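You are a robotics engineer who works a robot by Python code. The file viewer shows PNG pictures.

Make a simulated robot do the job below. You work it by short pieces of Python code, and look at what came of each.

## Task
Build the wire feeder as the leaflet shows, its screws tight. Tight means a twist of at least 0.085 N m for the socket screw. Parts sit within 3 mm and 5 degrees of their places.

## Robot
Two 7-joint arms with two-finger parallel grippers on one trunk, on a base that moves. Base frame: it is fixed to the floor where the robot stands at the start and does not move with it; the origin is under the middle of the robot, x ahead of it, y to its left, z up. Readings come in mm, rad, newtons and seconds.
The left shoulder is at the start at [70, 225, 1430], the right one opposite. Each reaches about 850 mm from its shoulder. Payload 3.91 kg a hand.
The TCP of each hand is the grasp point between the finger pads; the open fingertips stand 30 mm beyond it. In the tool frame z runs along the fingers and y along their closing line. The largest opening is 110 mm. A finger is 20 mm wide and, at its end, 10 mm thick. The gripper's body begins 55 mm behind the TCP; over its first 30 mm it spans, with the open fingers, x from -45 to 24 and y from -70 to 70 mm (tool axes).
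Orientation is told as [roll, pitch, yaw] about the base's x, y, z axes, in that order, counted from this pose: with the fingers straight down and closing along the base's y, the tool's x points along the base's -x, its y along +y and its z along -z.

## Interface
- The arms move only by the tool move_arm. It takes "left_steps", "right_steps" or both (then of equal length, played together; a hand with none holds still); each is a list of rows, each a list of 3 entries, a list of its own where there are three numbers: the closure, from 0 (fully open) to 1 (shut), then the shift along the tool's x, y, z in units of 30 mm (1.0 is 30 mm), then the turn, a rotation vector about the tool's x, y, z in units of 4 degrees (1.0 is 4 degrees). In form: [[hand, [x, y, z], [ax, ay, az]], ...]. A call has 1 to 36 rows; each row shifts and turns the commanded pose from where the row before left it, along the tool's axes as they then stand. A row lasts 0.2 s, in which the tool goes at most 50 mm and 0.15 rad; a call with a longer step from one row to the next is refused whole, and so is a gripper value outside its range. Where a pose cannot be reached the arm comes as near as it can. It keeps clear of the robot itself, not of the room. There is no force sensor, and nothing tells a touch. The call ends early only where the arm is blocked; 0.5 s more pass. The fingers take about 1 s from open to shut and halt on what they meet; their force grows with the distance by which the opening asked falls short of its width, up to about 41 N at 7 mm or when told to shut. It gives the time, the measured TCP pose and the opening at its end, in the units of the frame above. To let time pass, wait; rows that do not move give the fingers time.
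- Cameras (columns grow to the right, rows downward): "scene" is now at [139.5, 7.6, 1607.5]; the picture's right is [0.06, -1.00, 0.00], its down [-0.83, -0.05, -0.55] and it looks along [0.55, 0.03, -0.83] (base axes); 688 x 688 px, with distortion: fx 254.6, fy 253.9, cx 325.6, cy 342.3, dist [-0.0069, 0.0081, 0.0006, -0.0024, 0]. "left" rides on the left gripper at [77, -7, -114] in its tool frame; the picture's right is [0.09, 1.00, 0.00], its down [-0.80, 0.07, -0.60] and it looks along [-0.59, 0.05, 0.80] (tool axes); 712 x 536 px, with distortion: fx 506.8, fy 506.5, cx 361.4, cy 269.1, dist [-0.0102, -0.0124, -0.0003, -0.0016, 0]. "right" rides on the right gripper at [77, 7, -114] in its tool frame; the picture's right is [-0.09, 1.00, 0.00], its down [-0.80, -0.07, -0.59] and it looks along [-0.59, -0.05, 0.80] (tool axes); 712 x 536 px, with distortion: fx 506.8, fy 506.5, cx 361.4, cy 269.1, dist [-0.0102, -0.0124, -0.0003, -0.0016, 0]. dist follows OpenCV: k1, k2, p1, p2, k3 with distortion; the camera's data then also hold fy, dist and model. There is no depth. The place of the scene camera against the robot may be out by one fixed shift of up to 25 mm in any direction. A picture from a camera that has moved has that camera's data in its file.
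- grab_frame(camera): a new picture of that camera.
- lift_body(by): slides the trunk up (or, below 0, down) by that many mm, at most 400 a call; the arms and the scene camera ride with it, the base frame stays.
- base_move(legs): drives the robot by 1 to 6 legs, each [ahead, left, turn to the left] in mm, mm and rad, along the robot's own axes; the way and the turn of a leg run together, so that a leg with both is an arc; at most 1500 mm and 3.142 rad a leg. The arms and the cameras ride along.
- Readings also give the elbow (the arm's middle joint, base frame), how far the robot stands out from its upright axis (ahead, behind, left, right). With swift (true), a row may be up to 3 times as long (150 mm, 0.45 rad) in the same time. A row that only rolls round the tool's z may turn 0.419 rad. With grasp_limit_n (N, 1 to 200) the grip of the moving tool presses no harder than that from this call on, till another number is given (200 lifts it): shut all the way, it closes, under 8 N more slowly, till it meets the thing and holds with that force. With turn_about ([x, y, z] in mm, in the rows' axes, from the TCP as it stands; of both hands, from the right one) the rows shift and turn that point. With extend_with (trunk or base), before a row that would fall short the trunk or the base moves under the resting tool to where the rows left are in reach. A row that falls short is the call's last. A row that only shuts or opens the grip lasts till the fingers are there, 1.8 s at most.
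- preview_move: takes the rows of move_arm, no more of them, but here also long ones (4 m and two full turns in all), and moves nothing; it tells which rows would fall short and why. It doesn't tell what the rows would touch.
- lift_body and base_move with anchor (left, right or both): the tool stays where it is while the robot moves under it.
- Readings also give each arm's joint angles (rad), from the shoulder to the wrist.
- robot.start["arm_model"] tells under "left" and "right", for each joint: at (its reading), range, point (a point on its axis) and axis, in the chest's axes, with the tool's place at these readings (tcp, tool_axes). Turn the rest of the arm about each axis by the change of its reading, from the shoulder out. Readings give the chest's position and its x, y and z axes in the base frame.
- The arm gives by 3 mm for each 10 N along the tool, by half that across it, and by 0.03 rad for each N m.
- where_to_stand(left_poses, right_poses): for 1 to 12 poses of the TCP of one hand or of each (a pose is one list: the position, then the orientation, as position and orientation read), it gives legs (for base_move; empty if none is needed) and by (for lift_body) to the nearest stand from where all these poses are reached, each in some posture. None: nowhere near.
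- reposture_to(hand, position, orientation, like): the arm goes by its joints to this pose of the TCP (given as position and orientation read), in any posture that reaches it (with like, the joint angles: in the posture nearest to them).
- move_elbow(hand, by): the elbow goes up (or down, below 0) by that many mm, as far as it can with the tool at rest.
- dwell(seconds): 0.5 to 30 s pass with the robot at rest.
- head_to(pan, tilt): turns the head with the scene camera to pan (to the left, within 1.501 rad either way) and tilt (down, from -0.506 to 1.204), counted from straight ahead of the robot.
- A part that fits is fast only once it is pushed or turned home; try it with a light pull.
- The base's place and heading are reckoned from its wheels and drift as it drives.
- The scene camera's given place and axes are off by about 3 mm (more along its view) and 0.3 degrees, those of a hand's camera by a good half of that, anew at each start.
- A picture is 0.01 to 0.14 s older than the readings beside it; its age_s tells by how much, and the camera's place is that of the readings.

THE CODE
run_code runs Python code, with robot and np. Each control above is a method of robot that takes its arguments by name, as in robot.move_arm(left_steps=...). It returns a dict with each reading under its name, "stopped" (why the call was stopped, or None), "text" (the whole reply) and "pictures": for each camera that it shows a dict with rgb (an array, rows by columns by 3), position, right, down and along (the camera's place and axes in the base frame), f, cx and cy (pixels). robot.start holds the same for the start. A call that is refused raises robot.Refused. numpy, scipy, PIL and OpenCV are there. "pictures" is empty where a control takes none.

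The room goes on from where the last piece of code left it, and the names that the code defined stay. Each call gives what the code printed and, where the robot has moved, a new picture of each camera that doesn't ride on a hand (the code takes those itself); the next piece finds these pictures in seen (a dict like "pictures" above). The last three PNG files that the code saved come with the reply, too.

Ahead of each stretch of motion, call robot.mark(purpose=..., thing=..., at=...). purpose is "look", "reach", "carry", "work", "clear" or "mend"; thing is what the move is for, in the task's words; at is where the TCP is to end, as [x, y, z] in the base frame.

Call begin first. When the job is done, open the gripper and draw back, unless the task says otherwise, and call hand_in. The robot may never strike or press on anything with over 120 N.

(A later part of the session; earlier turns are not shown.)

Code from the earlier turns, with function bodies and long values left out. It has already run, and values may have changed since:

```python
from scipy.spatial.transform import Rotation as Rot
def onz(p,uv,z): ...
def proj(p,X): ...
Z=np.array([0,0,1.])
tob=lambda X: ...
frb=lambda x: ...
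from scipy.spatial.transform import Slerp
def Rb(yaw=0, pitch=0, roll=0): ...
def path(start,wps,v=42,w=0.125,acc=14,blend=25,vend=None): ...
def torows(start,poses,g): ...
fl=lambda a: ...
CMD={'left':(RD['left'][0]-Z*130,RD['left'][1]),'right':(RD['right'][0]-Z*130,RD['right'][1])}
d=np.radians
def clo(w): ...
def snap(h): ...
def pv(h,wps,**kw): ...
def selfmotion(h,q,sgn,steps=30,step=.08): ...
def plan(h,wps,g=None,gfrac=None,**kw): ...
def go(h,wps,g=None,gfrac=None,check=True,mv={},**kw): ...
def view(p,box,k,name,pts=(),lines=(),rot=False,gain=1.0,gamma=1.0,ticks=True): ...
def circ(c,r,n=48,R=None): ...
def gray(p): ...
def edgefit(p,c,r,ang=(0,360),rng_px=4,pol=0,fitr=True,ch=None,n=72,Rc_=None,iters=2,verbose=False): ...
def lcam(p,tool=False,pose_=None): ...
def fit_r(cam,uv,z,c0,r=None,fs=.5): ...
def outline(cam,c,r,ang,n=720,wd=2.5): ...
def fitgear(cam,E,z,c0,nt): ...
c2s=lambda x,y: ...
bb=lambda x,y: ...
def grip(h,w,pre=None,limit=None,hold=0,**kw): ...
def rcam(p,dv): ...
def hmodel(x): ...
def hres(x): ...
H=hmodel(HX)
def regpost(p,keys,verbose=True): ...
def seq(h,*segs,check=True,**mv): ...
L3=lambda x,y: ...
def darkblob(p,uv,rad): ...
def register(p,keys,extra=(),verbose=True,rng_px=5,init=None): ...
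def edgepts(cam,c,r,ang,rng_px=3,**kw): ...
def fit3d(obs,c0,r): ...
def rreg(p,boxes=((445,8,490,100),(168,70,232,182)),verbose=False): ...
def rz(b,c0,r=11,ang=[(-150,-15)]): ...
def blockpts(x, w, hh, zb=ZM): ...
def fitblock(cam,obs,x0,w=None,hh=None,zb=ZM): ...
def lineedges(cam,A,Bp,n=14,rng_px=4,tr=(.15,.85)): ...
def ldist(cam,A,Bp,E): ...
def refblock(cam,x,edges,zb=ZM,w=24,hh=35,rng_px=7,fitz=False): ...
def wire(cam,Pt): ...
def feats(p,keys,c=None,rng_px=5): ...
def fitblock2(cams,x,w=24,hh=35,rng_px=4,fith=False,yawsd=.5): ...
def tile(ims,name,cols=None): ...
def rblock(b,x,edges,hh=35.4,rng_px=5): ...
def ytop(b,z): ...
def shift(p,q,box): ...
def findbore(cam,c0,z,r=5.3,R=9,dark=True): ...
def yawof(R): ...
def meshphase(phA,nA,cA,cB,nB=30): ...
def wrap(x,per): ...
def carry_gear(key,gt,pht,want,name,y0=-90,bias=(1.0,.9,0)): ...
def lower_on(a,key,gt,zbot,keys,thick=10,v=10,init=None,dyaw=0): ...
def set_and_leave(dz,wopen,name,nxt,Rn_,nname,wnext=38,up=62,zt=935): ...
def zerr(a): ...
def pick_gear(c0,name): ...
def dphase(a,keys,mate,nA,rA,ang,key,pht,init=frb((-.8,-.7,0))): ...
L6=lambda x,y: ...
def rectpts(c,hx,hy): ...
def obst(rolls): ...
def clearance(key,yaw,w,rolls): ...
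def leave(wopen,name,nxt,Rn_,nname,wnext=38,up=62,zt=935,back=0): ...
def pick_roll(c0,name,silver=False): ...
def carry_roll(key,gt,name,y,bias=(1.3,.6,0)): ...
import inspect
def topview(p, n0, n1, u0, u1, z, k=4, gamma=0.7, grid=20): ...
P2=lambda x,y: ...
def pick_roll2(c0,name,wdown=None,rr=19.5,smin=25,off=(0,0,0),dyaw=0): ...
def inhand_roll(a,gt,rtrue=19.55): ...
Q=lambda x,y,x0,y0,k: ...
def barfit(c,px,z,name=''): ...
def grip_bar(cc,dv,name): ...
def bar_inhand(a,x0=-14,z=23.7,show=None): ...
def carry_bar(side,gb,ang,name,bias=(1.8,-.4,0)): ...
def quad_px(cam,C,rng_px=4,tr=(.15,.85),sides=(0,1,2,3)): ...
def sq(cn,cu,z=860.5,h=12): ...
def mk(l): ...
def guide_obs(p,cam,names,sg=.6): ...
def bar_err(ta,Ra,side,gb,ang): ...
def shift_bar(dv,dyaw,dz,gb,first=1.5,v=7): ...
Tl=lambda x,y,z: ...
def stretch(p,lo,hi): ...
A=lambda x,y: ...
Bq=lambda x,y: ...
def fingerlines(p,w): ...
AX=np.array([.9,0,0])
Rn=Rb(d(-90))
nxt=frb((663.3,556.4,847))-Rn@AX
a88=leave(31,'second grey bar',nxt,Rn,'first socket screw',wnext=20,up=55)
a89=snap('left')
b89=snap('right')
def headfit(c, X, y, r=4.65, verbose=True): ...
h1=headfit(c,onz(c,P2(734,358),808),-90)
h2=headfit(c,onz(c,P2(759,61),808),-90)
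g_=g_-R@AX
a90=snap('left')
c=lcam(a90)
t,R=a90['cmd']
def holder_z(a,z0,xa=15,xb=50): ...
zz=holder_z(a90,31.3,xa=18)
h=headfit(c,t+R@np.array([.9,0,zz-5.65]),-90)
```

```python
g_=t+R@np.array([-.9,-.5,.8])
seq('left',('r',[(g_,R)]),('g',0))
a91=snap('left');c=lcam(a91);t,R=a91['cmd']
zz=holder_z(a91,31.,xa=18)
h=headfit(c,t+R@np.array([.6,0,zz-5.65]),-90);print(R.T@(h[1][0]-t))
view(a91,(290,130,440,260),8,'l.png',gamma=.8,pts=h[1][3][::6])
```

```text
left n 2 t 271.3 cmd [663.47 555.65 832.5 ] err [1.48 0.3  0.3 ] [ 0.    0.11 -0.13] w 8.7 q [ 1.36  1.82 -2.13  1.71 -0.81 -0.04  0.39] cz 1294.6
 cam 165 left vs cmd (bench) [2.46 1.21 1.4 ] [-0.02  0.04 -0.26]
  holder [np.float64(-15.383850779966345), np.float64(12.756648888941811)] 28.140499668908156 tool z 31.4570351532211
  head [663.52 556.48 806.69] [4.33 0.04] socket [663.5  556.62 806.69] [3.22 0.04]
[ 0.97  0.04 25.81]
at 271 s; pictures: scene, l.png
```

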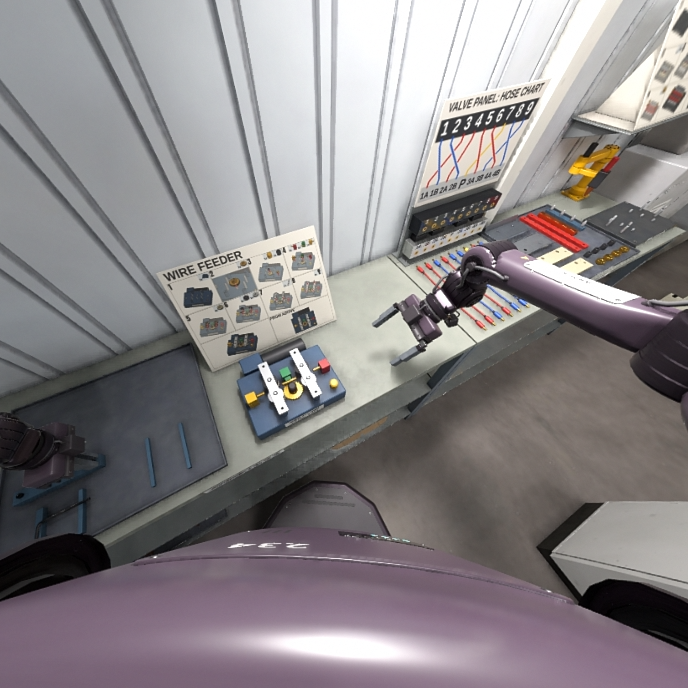

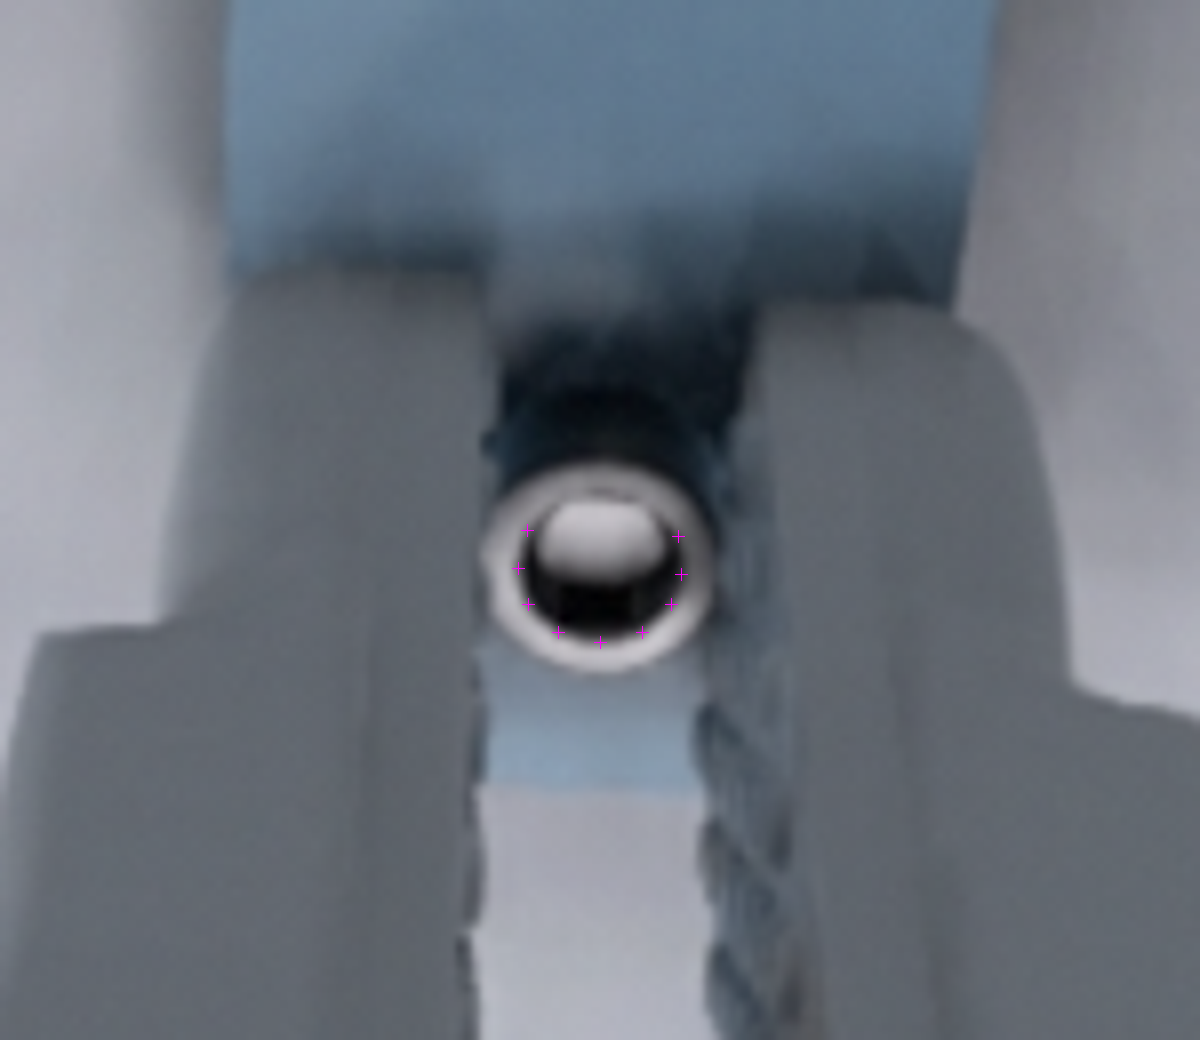

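```python
ZB=864.15
def carry_screw(key,gs,name,y,ztcp,bias=(.6,.3,0)):
    R=Rb(d(y));p0,Rs=CMD['left']
    tg=np.r_[H[key][:2],ztcp]-R@np.r_[gs[:2],0]+frb(bias)
    robot.mark(purpose='carry',thing=name,at=fl(np.r_[tg[:2],900]))
    mid=(p0+tg)/2;mid[2]=945;dv=p0-tg;dv[2]=0;dv/=np.linalg.norm(dv)
    up=[(p0+Z*h_,Rs) for h_ in (2,6,12,20)]
    ps=path(up[-1],[(p0+Z*62,Rs),(mid,Slerp([0,1],Rot.from_matrix([Rs,R]))(.6).as_matrix()),(tg+dv*35+Z*24,R),(tg+Z*10,R),(tg,R)],blend=22,vend=5)
    seq('left',('r',up+ps))
    return snap('left'),snap('right')
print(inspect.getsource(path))
tgt=np.r_[H['pBR'][:2],905]
p0,Rs=CMD['left']
print(pv('left',[(p0+Z*62,Rs),(tgt+Z*30,Rb(d(-35))),(tgt,Rb(d(-35)))]+[(tgt,Rb(d(y))) for y in (-110,-190,-270,-345)]))
```

```text
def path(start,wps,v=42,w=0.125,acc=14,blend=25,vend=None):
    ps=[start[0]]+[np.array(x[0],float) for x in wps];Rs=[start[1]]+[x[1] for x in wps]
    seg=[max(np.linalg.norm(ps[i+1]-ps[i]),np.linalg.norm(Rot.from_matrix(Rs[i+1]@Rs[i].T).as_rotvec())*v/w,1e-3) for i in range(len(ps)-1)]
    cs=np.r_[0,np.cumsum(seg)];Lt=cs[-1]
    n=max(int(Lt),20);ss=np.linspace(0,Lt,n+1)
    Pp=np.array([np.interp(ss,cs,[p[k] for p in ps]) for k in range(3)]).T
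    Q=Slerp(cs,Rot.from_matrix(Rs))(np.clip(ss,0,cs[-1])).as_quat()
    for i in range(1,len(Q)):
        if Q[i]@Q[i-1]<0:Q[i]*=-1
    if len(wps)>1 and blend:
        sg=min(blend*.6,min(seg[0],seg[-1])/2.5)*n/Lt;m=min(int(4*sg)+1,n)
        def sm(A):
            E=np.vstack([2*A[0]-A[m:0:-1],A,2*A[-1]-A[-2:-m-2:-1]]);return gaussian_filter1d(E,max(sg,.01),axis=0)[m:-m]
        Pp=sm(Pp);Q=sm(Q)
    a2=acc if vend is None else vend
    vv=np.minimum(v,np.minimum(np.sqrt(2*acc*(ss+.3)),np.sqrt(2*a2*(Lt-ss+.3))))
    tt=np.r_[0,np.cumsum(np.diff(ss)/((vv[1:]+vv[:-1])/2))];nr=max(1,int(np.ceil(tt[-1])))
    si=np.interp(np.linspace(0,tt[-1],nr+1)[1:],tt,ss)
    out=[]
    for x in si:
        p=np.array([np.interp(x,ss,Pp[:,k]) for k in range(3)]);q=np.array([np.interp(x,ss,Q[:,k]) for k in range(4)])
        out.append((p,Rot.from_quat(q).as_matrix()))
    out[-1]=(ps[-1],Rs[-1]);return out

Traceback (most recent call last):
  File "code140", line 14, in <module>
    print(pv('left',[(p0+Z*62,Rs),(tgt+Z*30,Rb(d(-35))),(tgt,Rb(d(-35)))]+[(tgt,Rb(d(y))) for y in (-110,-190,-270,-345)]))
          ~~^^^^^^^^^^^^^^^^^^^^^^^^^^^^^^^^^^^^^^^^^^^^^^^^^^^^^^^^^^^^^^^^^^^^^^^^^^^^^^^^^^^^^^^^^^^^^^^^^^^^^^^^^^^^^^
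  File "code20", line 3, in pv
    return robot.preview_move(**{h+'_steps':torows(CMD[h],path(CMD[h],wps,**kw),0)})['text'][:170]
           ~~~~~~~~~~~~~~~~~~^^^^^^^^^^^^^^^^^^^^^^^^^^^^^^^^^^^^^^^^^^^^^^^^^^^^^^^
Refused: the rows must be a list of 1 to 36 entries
at 271 s; pictures: none, as the robot has not moved
```

```python
def pvl(wps): return robot.preview_move(left_steps=torows(CMD['left'],wps,1))['text'][:400]
for k in ('pBR','pFR','pBL','pFL'):
    tgt=np.r_[H[k][:2],905]
    for y0,y1 in ((-35,-345),(-25,-360)):
        print(k,y0,y1,pvl([(p0+Z*62,Rs),(tgt+Z*30,Rb(d(y0))),(tgt,Rb(d(y0)))]+[(tgt,Rb(d(y))) for y in np.linspace(y0,y1,6)[1:]]))
```

```text
pBR -35 -345 every row is in reach
pBR -25 -360 every row is in reach
pFR -35 -345 every row is in reach
pFR -25 -360 left hand would fall short: row 2 (row 2: joint 5, 7 at its end (1 is at the shoulder); short by 12.0 mm and 0.035 rad; another posture of the arm reaches the last pose; with extend_with the robot looks for a place from which the rows are in reach)
pBL -35 -345 every row is in reach
pBL -25 -360 every row is in reach
pFL -35 -345 every row is in reach
pFL -25 -360 left hand would fall short: row 2 (row 2: joint 5, 7 at its end (1 is at the shoulder); short by 5.0 mm and 0.017 rad; another posture of the arm reaches the last pose; with extend_with the robot looks for a place from which the rows are in reach)
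at 271 s; pictures: scene
```

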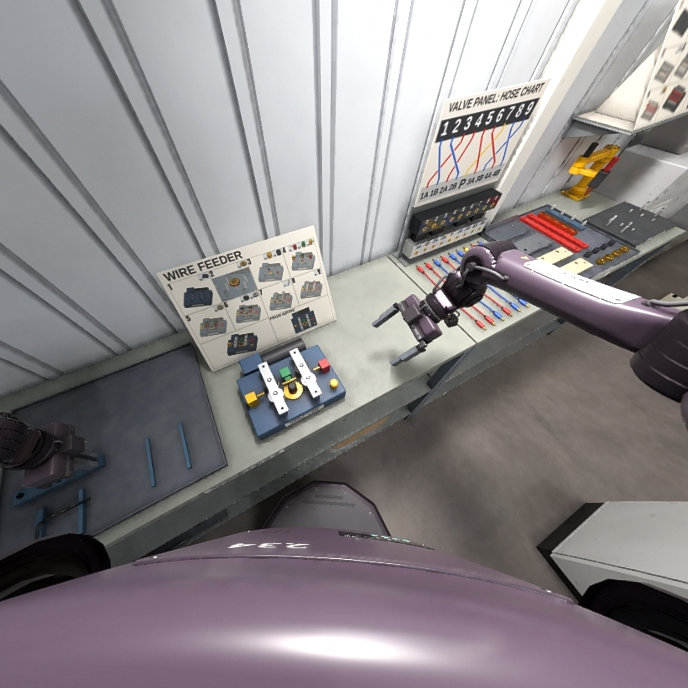

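```python
gs=np.array([.97,.04,25.8])
a92,b92=carry_screw('pBR',gs,'first socket screw',-38,916)
view(a92,(200,40,540,330),4,'l.png',gamma=.8);view(b92,(240,140,360,280),9,'r.png',rot=True)
```

```text
left n 24 t 277.1 cmd [685.54  28.55 916.  ] err [-0.51  0.59  0.3 ] [-0.12  0.31 -0.16] w 8.8 q [ 1.47  0.47 -1.8   1.47 -1.28 -0.06  2.45] cz 1296.3
 cam 166 left vs cmd (bench) [ 0.45  2.19 -0.3 ] [-0.12  0.13 -0.05]
 cam 167 right vs cmd (bench) [ 0.2  -0.54 -1.7 ] [ 0.16  0.1  -0.26]
at 277 s; pictures: scene, l.png, r.png
```

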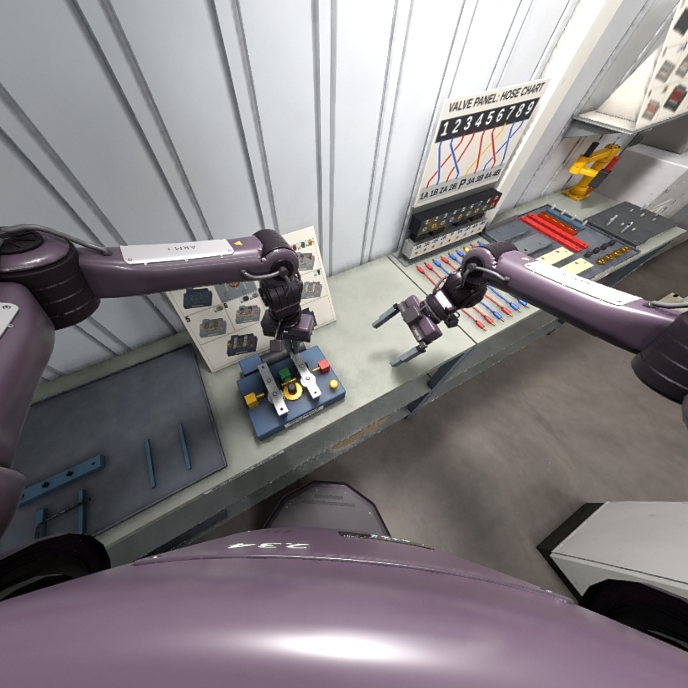

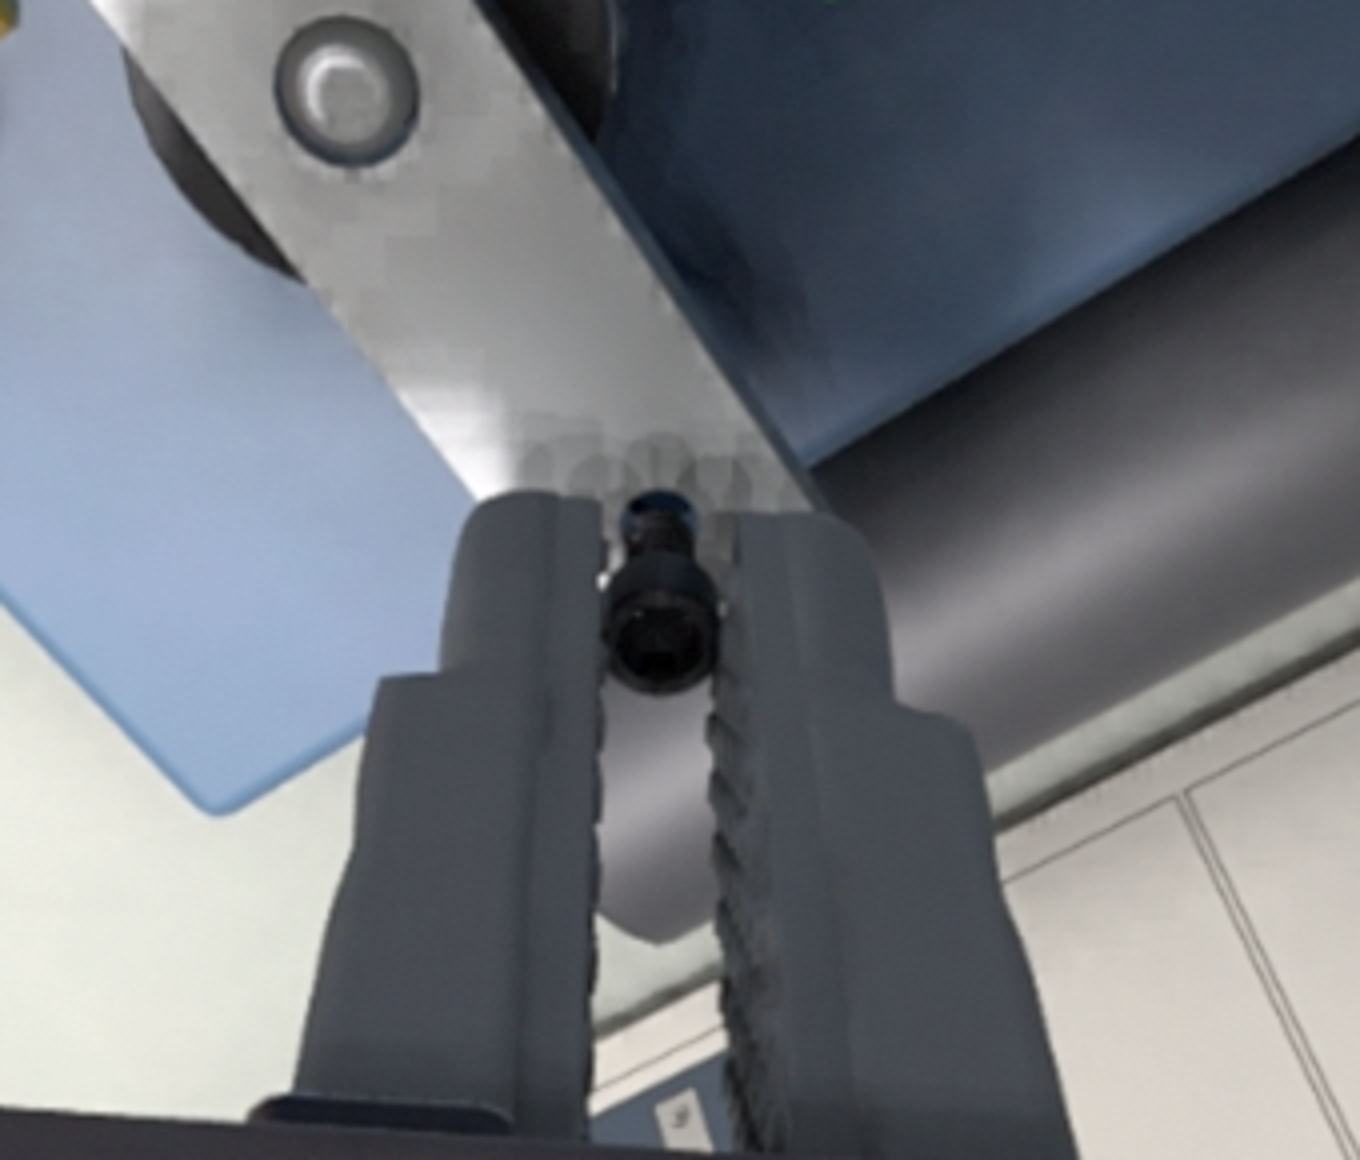

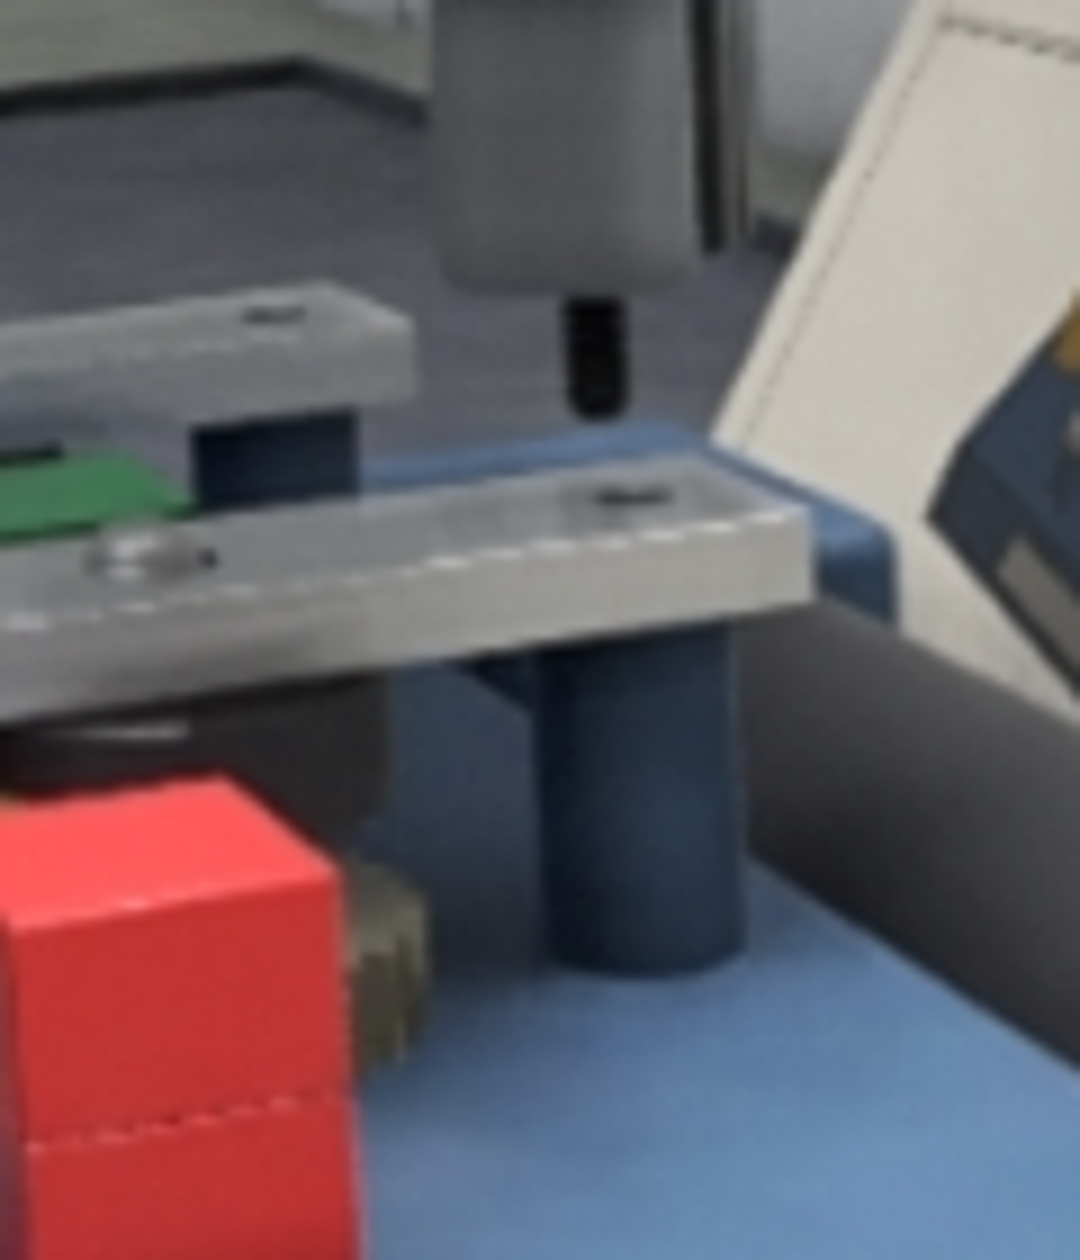

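```python
rc=rreg(b92)
print('pBR',(np.array([360,280])-proj(rc,np.r_[H['pBR'][:2],ZB])[0]-.5)*9)
c=lcam(a92);t,R=a92['cmd']
zb=t[2]-ZB
def scr_lines(c,t,R,gs,L=12.):
    return [proj(c,circ(t+R@(gs+[0,0,dz]),r)) for dz,r in ((0,4.65),(5.65,4.7),(5.65+L,2.82))]
big=edgefit(c,onz(c,Q(347,92,200,40,4),ZB),5.6,rng_px=3,pol=1);print('big',tob(big[0]),big[1:3])
hol=edgefit(c,onz(c,Q(660,527,200,40,4),ZB),3.5,rng_px=2.5,pol=1,ang=(-38+180-100,-38+180+100),fitr=False,iters=3);print('hole',tob(hol[0]),hol[1:3],R.T@(hol[0]-t),np.linalg.norm(hol[0]-big[0]))
view(stretch(a92,0,120),(340,150,392,220),16,'l.png',gamma=.7,lines=scr_lines(c,t,R,gs),pts=hol[3][::4])
view(stretch(a92,0,120),(340,150,392,220),16,'l2.png',gamma=.7)
```

```text
pBR [628.29 501.6 ]
big [642.96  27.41 864.15] (np.float64(5.717577744270797), 0.003633562369101284)
hole [686.94  27.81 864.15] (3.5, 0.040762607761432035) [-1.56  0.28 51.85] 43.981733551537886
at 277 s; pictures: l.png, l2.png
```

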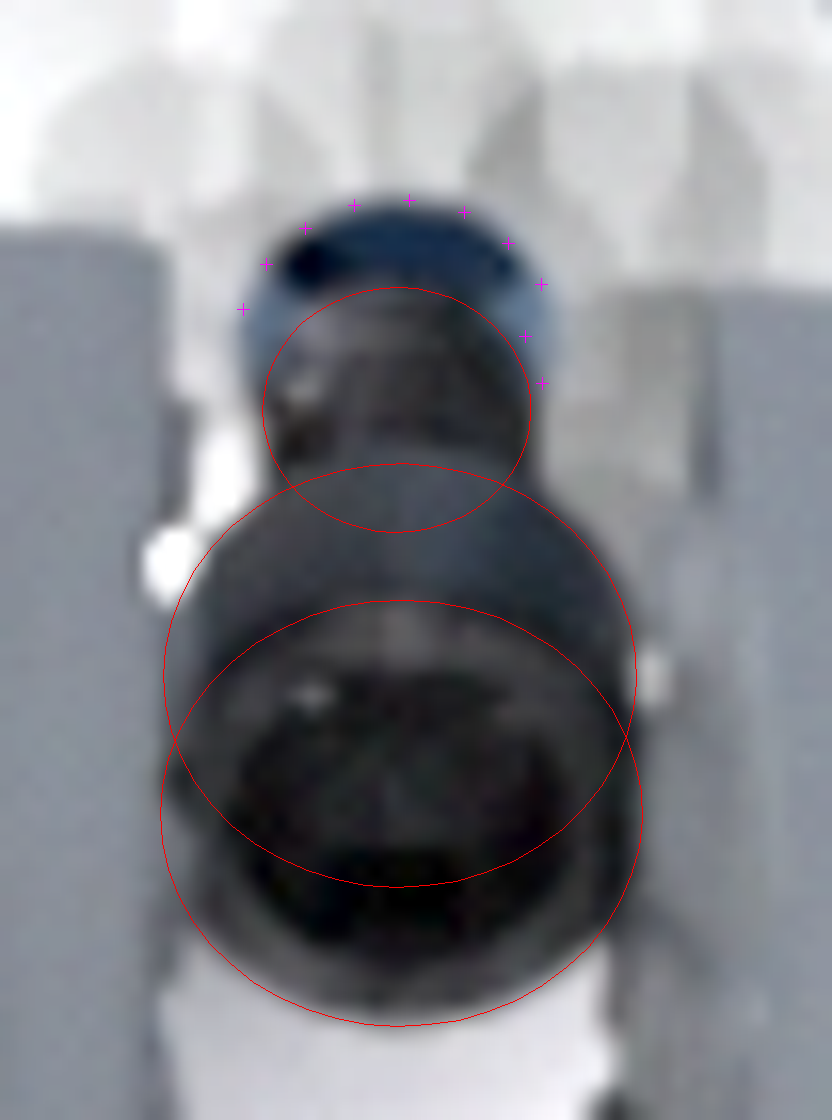

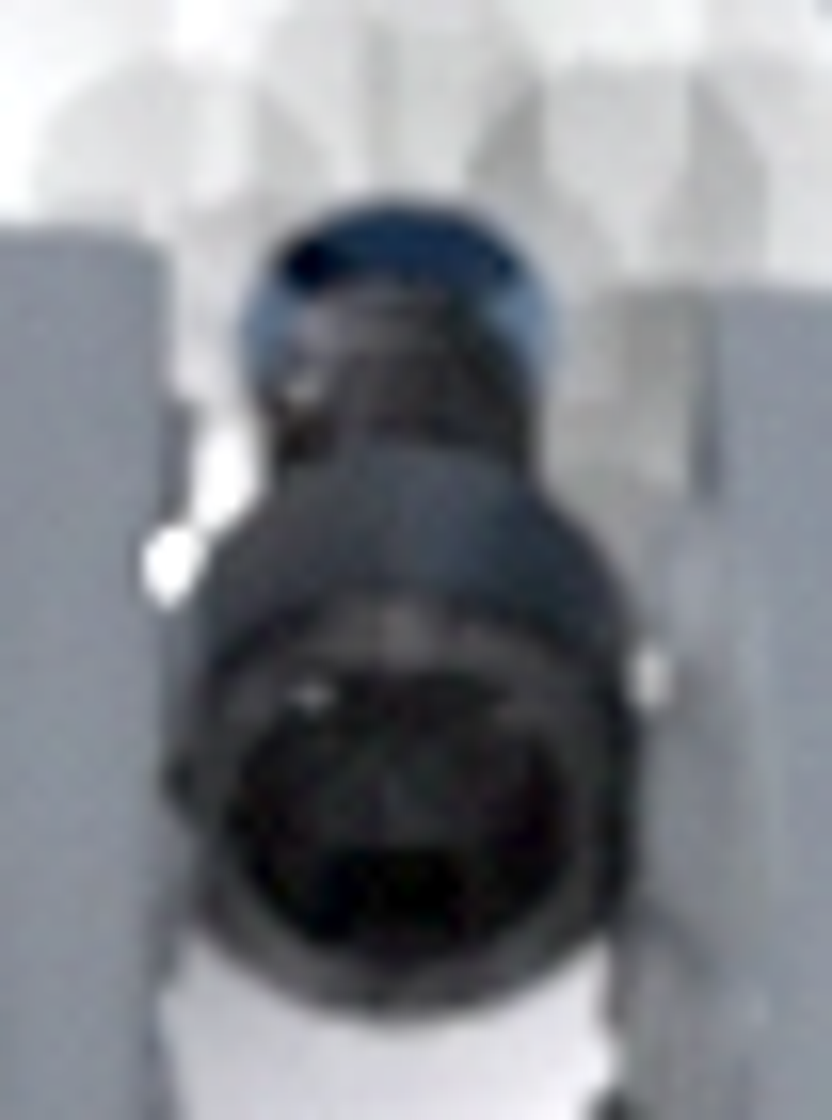

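```python
def darkcols(p,uv0,half,rows):
    g=gray(p);out=[]
    for v in rows:
        x0=int(round(uv0[0]));xs=np.arange(x0-half,x0+half+1);pr=g[v,xs];bg=np.linspace(pr[:2].mean(),pr[-2:].mean(),len(xs));w=np.clip((bg-pr)/np.maximum(bg-pr.min(),1),0,1);w[w<.15]=0
        out.append(((w*xs).sum()/max(w.sum(),1e-6),v,w.sum(),(bg-pr).max()))
    return np.array(out)
uvh=proj(rc,np.r_[H['pBR'][:2],ZB])[0];print(uvh)
print(darkcols(b92,uvh+[3,0],8,range(231,248)).round(2))
print(darkcols(b92,uvh,8,range(221,228)).round(2))
for z in (864.15,871,873,885): print(z,proj(rc,np.r_[H['pBR'][:2],z])[0])
Xh=np.r_[H['pBR'][:2],875];print('px per mm along tool x',proj(rc,Xh+R[:,0])[0]-proj(rc,Xh)[0],'y',proj(rc,Xh+R[:,1])[0]-proj(rc,Xh)[0])
```

```text
[289.69 223.77]
[[300.   231.     0.84   0.84]
 [295.55 232.     4.72   5.47]
 [293.01 233.     4.47  50.5 ]
 [293.04 234.     5.25  81.06]
 [293.05 235.     6.01  78.12]
 [293.22 236.     6.33  76.69]
 [293.05 237.     6.27  77.  ]
 [293.19 238.     6.43  76.38]
 [293.23 239.     6.46  75.31]
 [293.29 240.     6.39  78.75]
 [293.41 241.     6.32  79.28]
 [293.34 242.     6.3   78.31]
 [293.47 243.     6.44  78.5 ]
 [293.49 244.     6.22  80.75]
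 [293.53 245.     6.52  82.88]
 [293.54 246.     6.34  60.25]
 [293.71 247.     6.07  16.5 ]]
[[292.68 221.     6.95  26.31]
 [292.92 222.     5.92  21.03]
 [291.47 223.     6.35  29.16]
 [289.89 224.     7.63  62.03]
 [290.23 225.     7.75  36.59]
 [291.42 226.     6.2    6.5 ]
 [298.   227.     1.     3.  ]]
864.15 [289.69 223.77]
871 [290.08 232.39]
873 [290.2  234.92]
885 [290.89 250.16]
px per mm along tool x [1.26 0.03] y [-0.33  0.28]
at 277 s; pictures: none, as the robot has not moved
```

```python
p1=t+R@np.array([-2.5,.25,0])
go('left',[(p1-Z*2,R),(p1-Z*5.7,R)],v=4,acc=3,vend=2,blend=1)
a93=snap('left');b93=snap('right')
c=lcam(a93);t,R=a93['cmd'];rc=rreg(b93)
big=edgefit(c,big[0],5.6,rng_px=5,pol=1,iters=3);print('big',tob(big[0]),big[1:3],R.T@(big[0]-t))
uvh=proj(rc,np.r_[H['pBR'][:2],ZB])[0];print(uvh)
print(darkcols(b93,uvh+[0,0],8,range(223,238)).round(2))
view(stretch(a93,0,160),(340,150,392,220),12,'l.png',gamma=.7,lines=[proj(c,circ(t+R@np.array([.97,.04,t[2]-ZB-1]),3.5))]);view(b93,(260,205,320,255),16,'r.png',rot=True)
```

```text
left n 3 t 278.0 cmd [687.67  27.21 910.3 ] err [0.1  0.74 1.3 ] [ 0.15  0.1  -0.27] w 8.8 q [ 1.46  0.46 -1.81  1.45 -1.27 -0.07  2.44] cz 1296.3
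 cam 168 left vs cmd (bench) [-1.27  0.81  0.3 ] [ 0.14 -0.01 -0.15]
 cam 169 right vs cmd (bench) [ 0.24 -0.63 -1.8 ] [ 0.17  0.1  -0.25]
big [642.4   27.33 864.15] (np.float64(5.738233078268167), 0.035381071597488045) [ 35.75 -27.77  46.15]
[289.77 223.86]
[[288.63 223.     7.1   13.19]
 [289.25 224.     7.8   45.  ]
 [289.24 225.     5.89  35.38]
 [288.   226.     6.21  21.66]
 [289.02 227.     4.84  70.75]
 [289.11 228.     5.12 104.06]
 [289.32 229.     6.09 103.25]
 [289.29 230.     6.53  92.06]
 [289.25 231.     6.02  88.94]
 [289.33 232.     6.25  88.59]
 [289.38 233.     6.51  88.19]
 [289.38 234.     6.3   91.  ]
 [289.46 235.     6.32  92.41]
 [289.41 236.     6.23  87.91]
 [289.54 237.     6.33  87.72]]
at 278 s; pictures: scene, l.png, r.png
```

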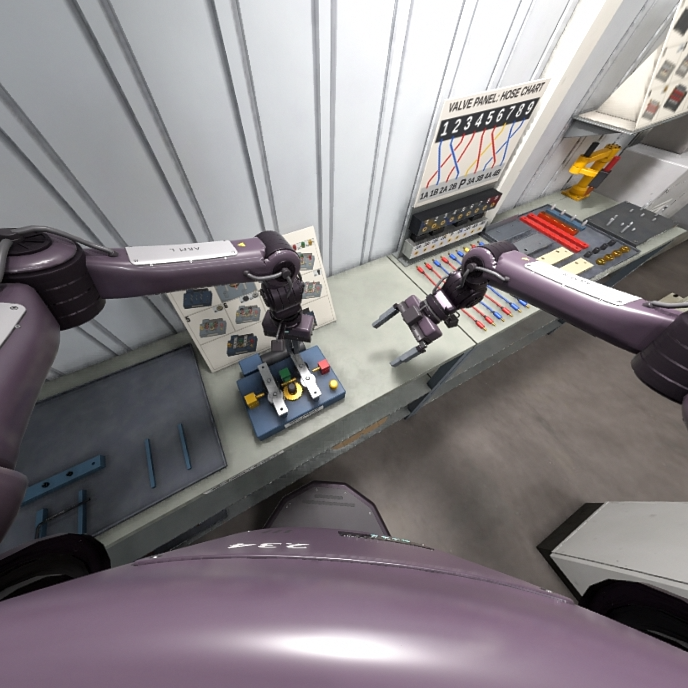

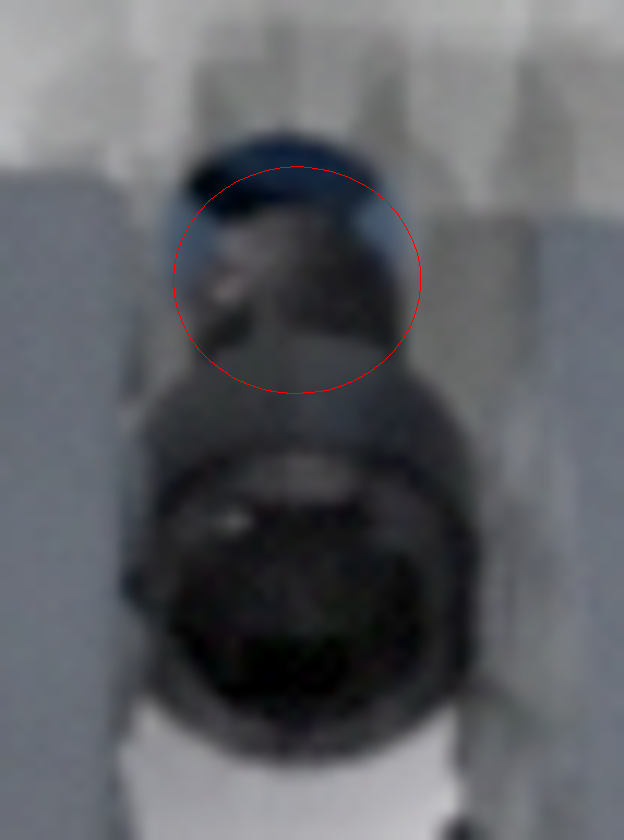

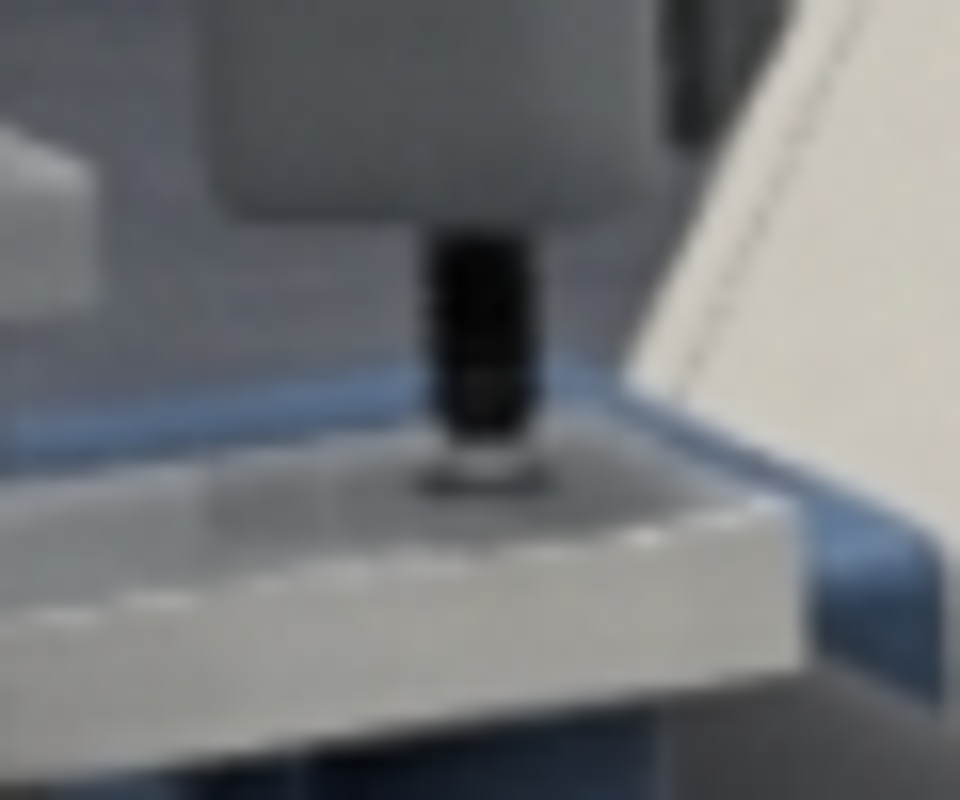

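```python
p1=t+R@np.array([.1,-.15,0])
go('left',[(p1-Z*11.5,R)],v=3,acc=2,vend=1.5)
a94=snap('left');b94=snap('right')
c=lcam(a94);t,R=a94['cmd'];rc=rreg(b94)
big=edgefit(c,big[0],5.6,rng_px=5,pol=1,iters=3);print('big',tob(big[0]),big[1:3],R.T@(big[0]-t))
tile([view(stretch(a93,0,160),(340,150,392,220),12,None,gamma=.7),view(stretch(a94,0,160),(340,150,392,220),12,None,gamma=.7)],'l.png');tile([view(b93,(260,205,320,255),15,None,rot=True),view(b94,(260,205,320,255),15,None,rot=True)],'r.png')
```

```text
left n 5 t 279.2 cmd [687.49  27.15 898.8 ] err [-1.35  0.88  2.2 ] [ 0.22  0.19 -0.27] w 8.7 q [ 1.46  0.45 -1.84  1.43 -1.25 -0.06  2.43] cz 1295.9
 cam 170 left vs cmd (bench) [-1.19 -0.74  3.9 ] [ 0.11  0.02 -0.21]
 cam 171 right vs cmd (bench) [-1.31 -1.37  0.4 ] [ 0.17  0.16 -0.24]
big [642.55  27.49 864.15] (np.float64(5.670826598581185), 0.03255293846048035) [ 35.63 -27.41  34.65]
at 279 s; pictures: scene, l.png, r.png
```

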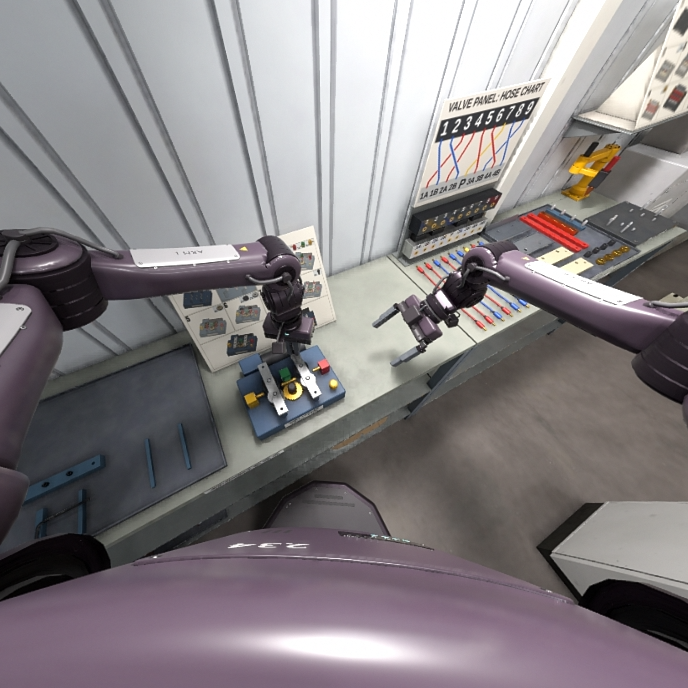

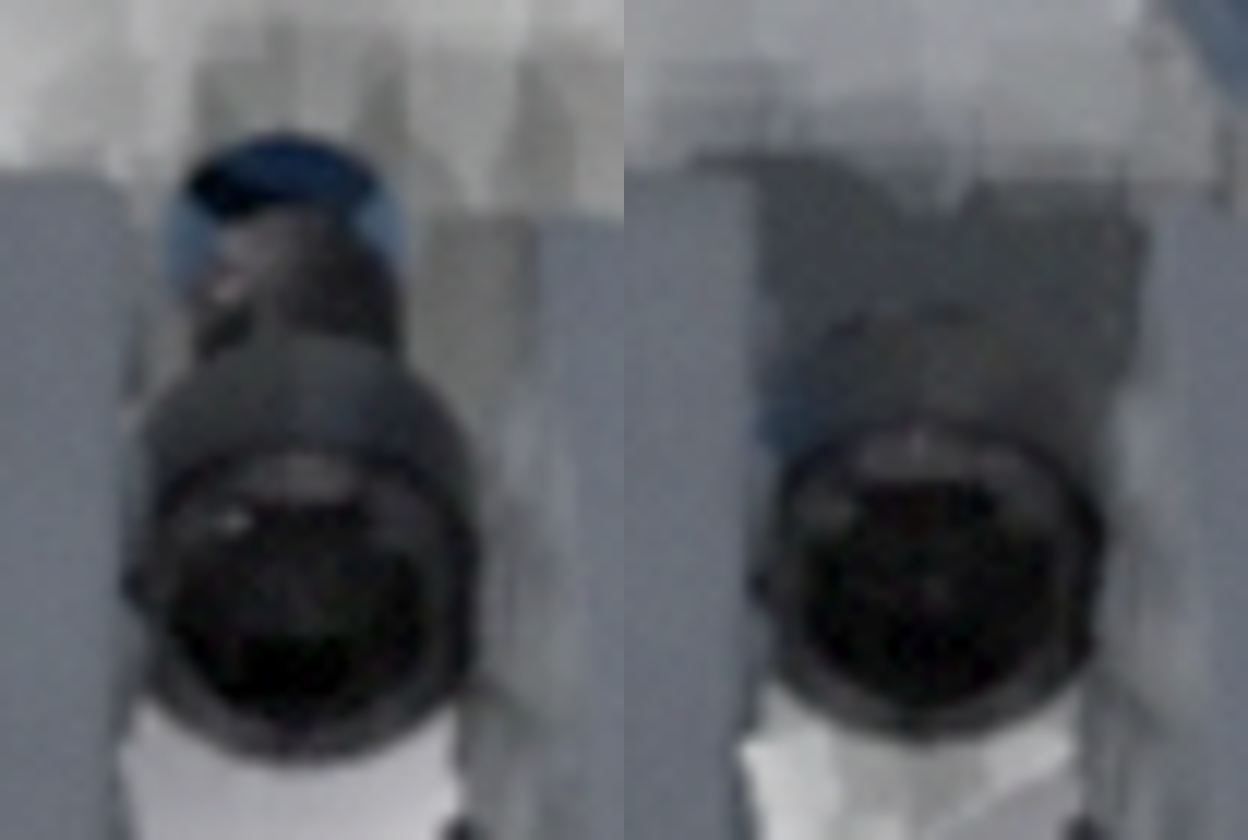

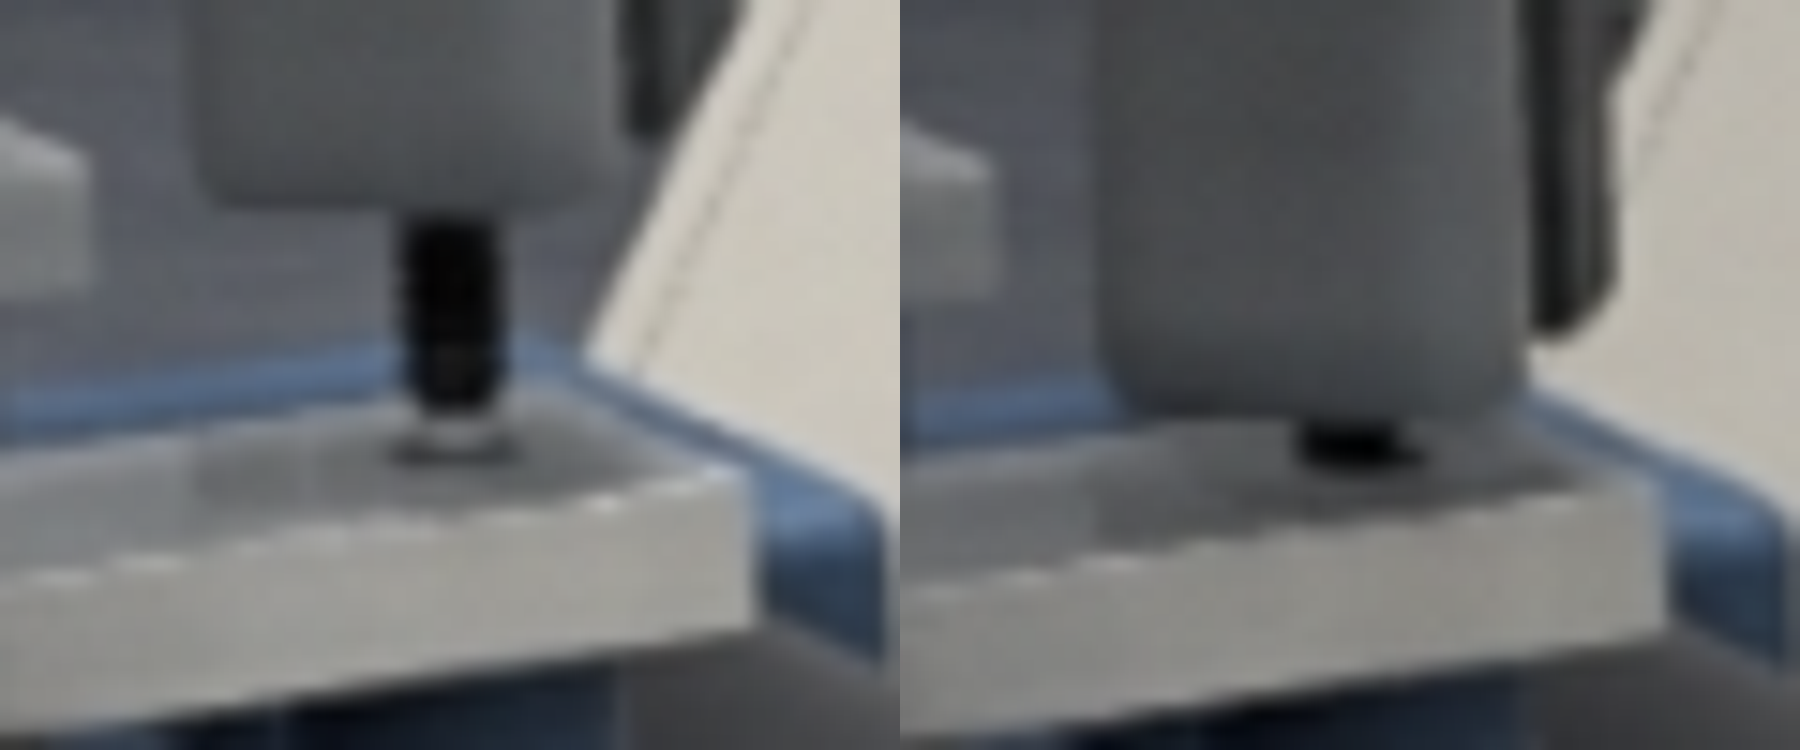

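```python
def rollposes(start,deg,vmax=.40,acc=.14):
    """deg>0: clockwise seen from above"""
    A=abs(d(deg));n=2
    while True:
        w=np.minimum(vmax,np.minimum(acc*np.arange(1,n+1),acc*np.arange(n,0,-1)))
        if w.sum()>=A:break
        n+=1
    a=np.cumsum(w)/w.sum()*d(deg);return [(start[0],start[1]@Rot.from_rotvec([0,0,x]).as_matrix()) for x in a]
def headview(a,k=12,hi=110,name=None,box=(340,160,392,220),**kw): return view(stretch(a,0,hi),box,k,name,gamma=.7,**kw)
robot.mark(purpose='work',thing='first socket screw',at=fl(CMD['left'][0]))
seq('left',('r',rollposes(CMD['left'],304)))
a95=snap('left');b95=snap('right')
tile([headview(a94),headview(a95)],'l.png');tile([view(b94,(260,205,320,255),15,None,rot=True),view(b95,(260,205,320,255),15,None,rot=True)],'r.png')
view(a95,(0,0,712,400),2,'l2.png')
```

```text
left n 16 t 282.9 cmd [687.49  27.15 898.8 ] err [-1.55  2.4   1.  ] [-0.05  0.16  0.05] w 8.5 q [ 1.76  0.3  -2.32  1.52 -0.88  0.21 -2.63] cz 1296.0
 cam 172 left vs cmd (bench) [-0.61  1.49  1.5 ] [0.21 0.09 0.23]
 cam 173 right vs cmd (bench) [-0.61 -1.24 -1.7 ] [ 0.14  0.21 -0.2 ]
at 283 s; pictures: scene, l.png, r.png, l2.png
```

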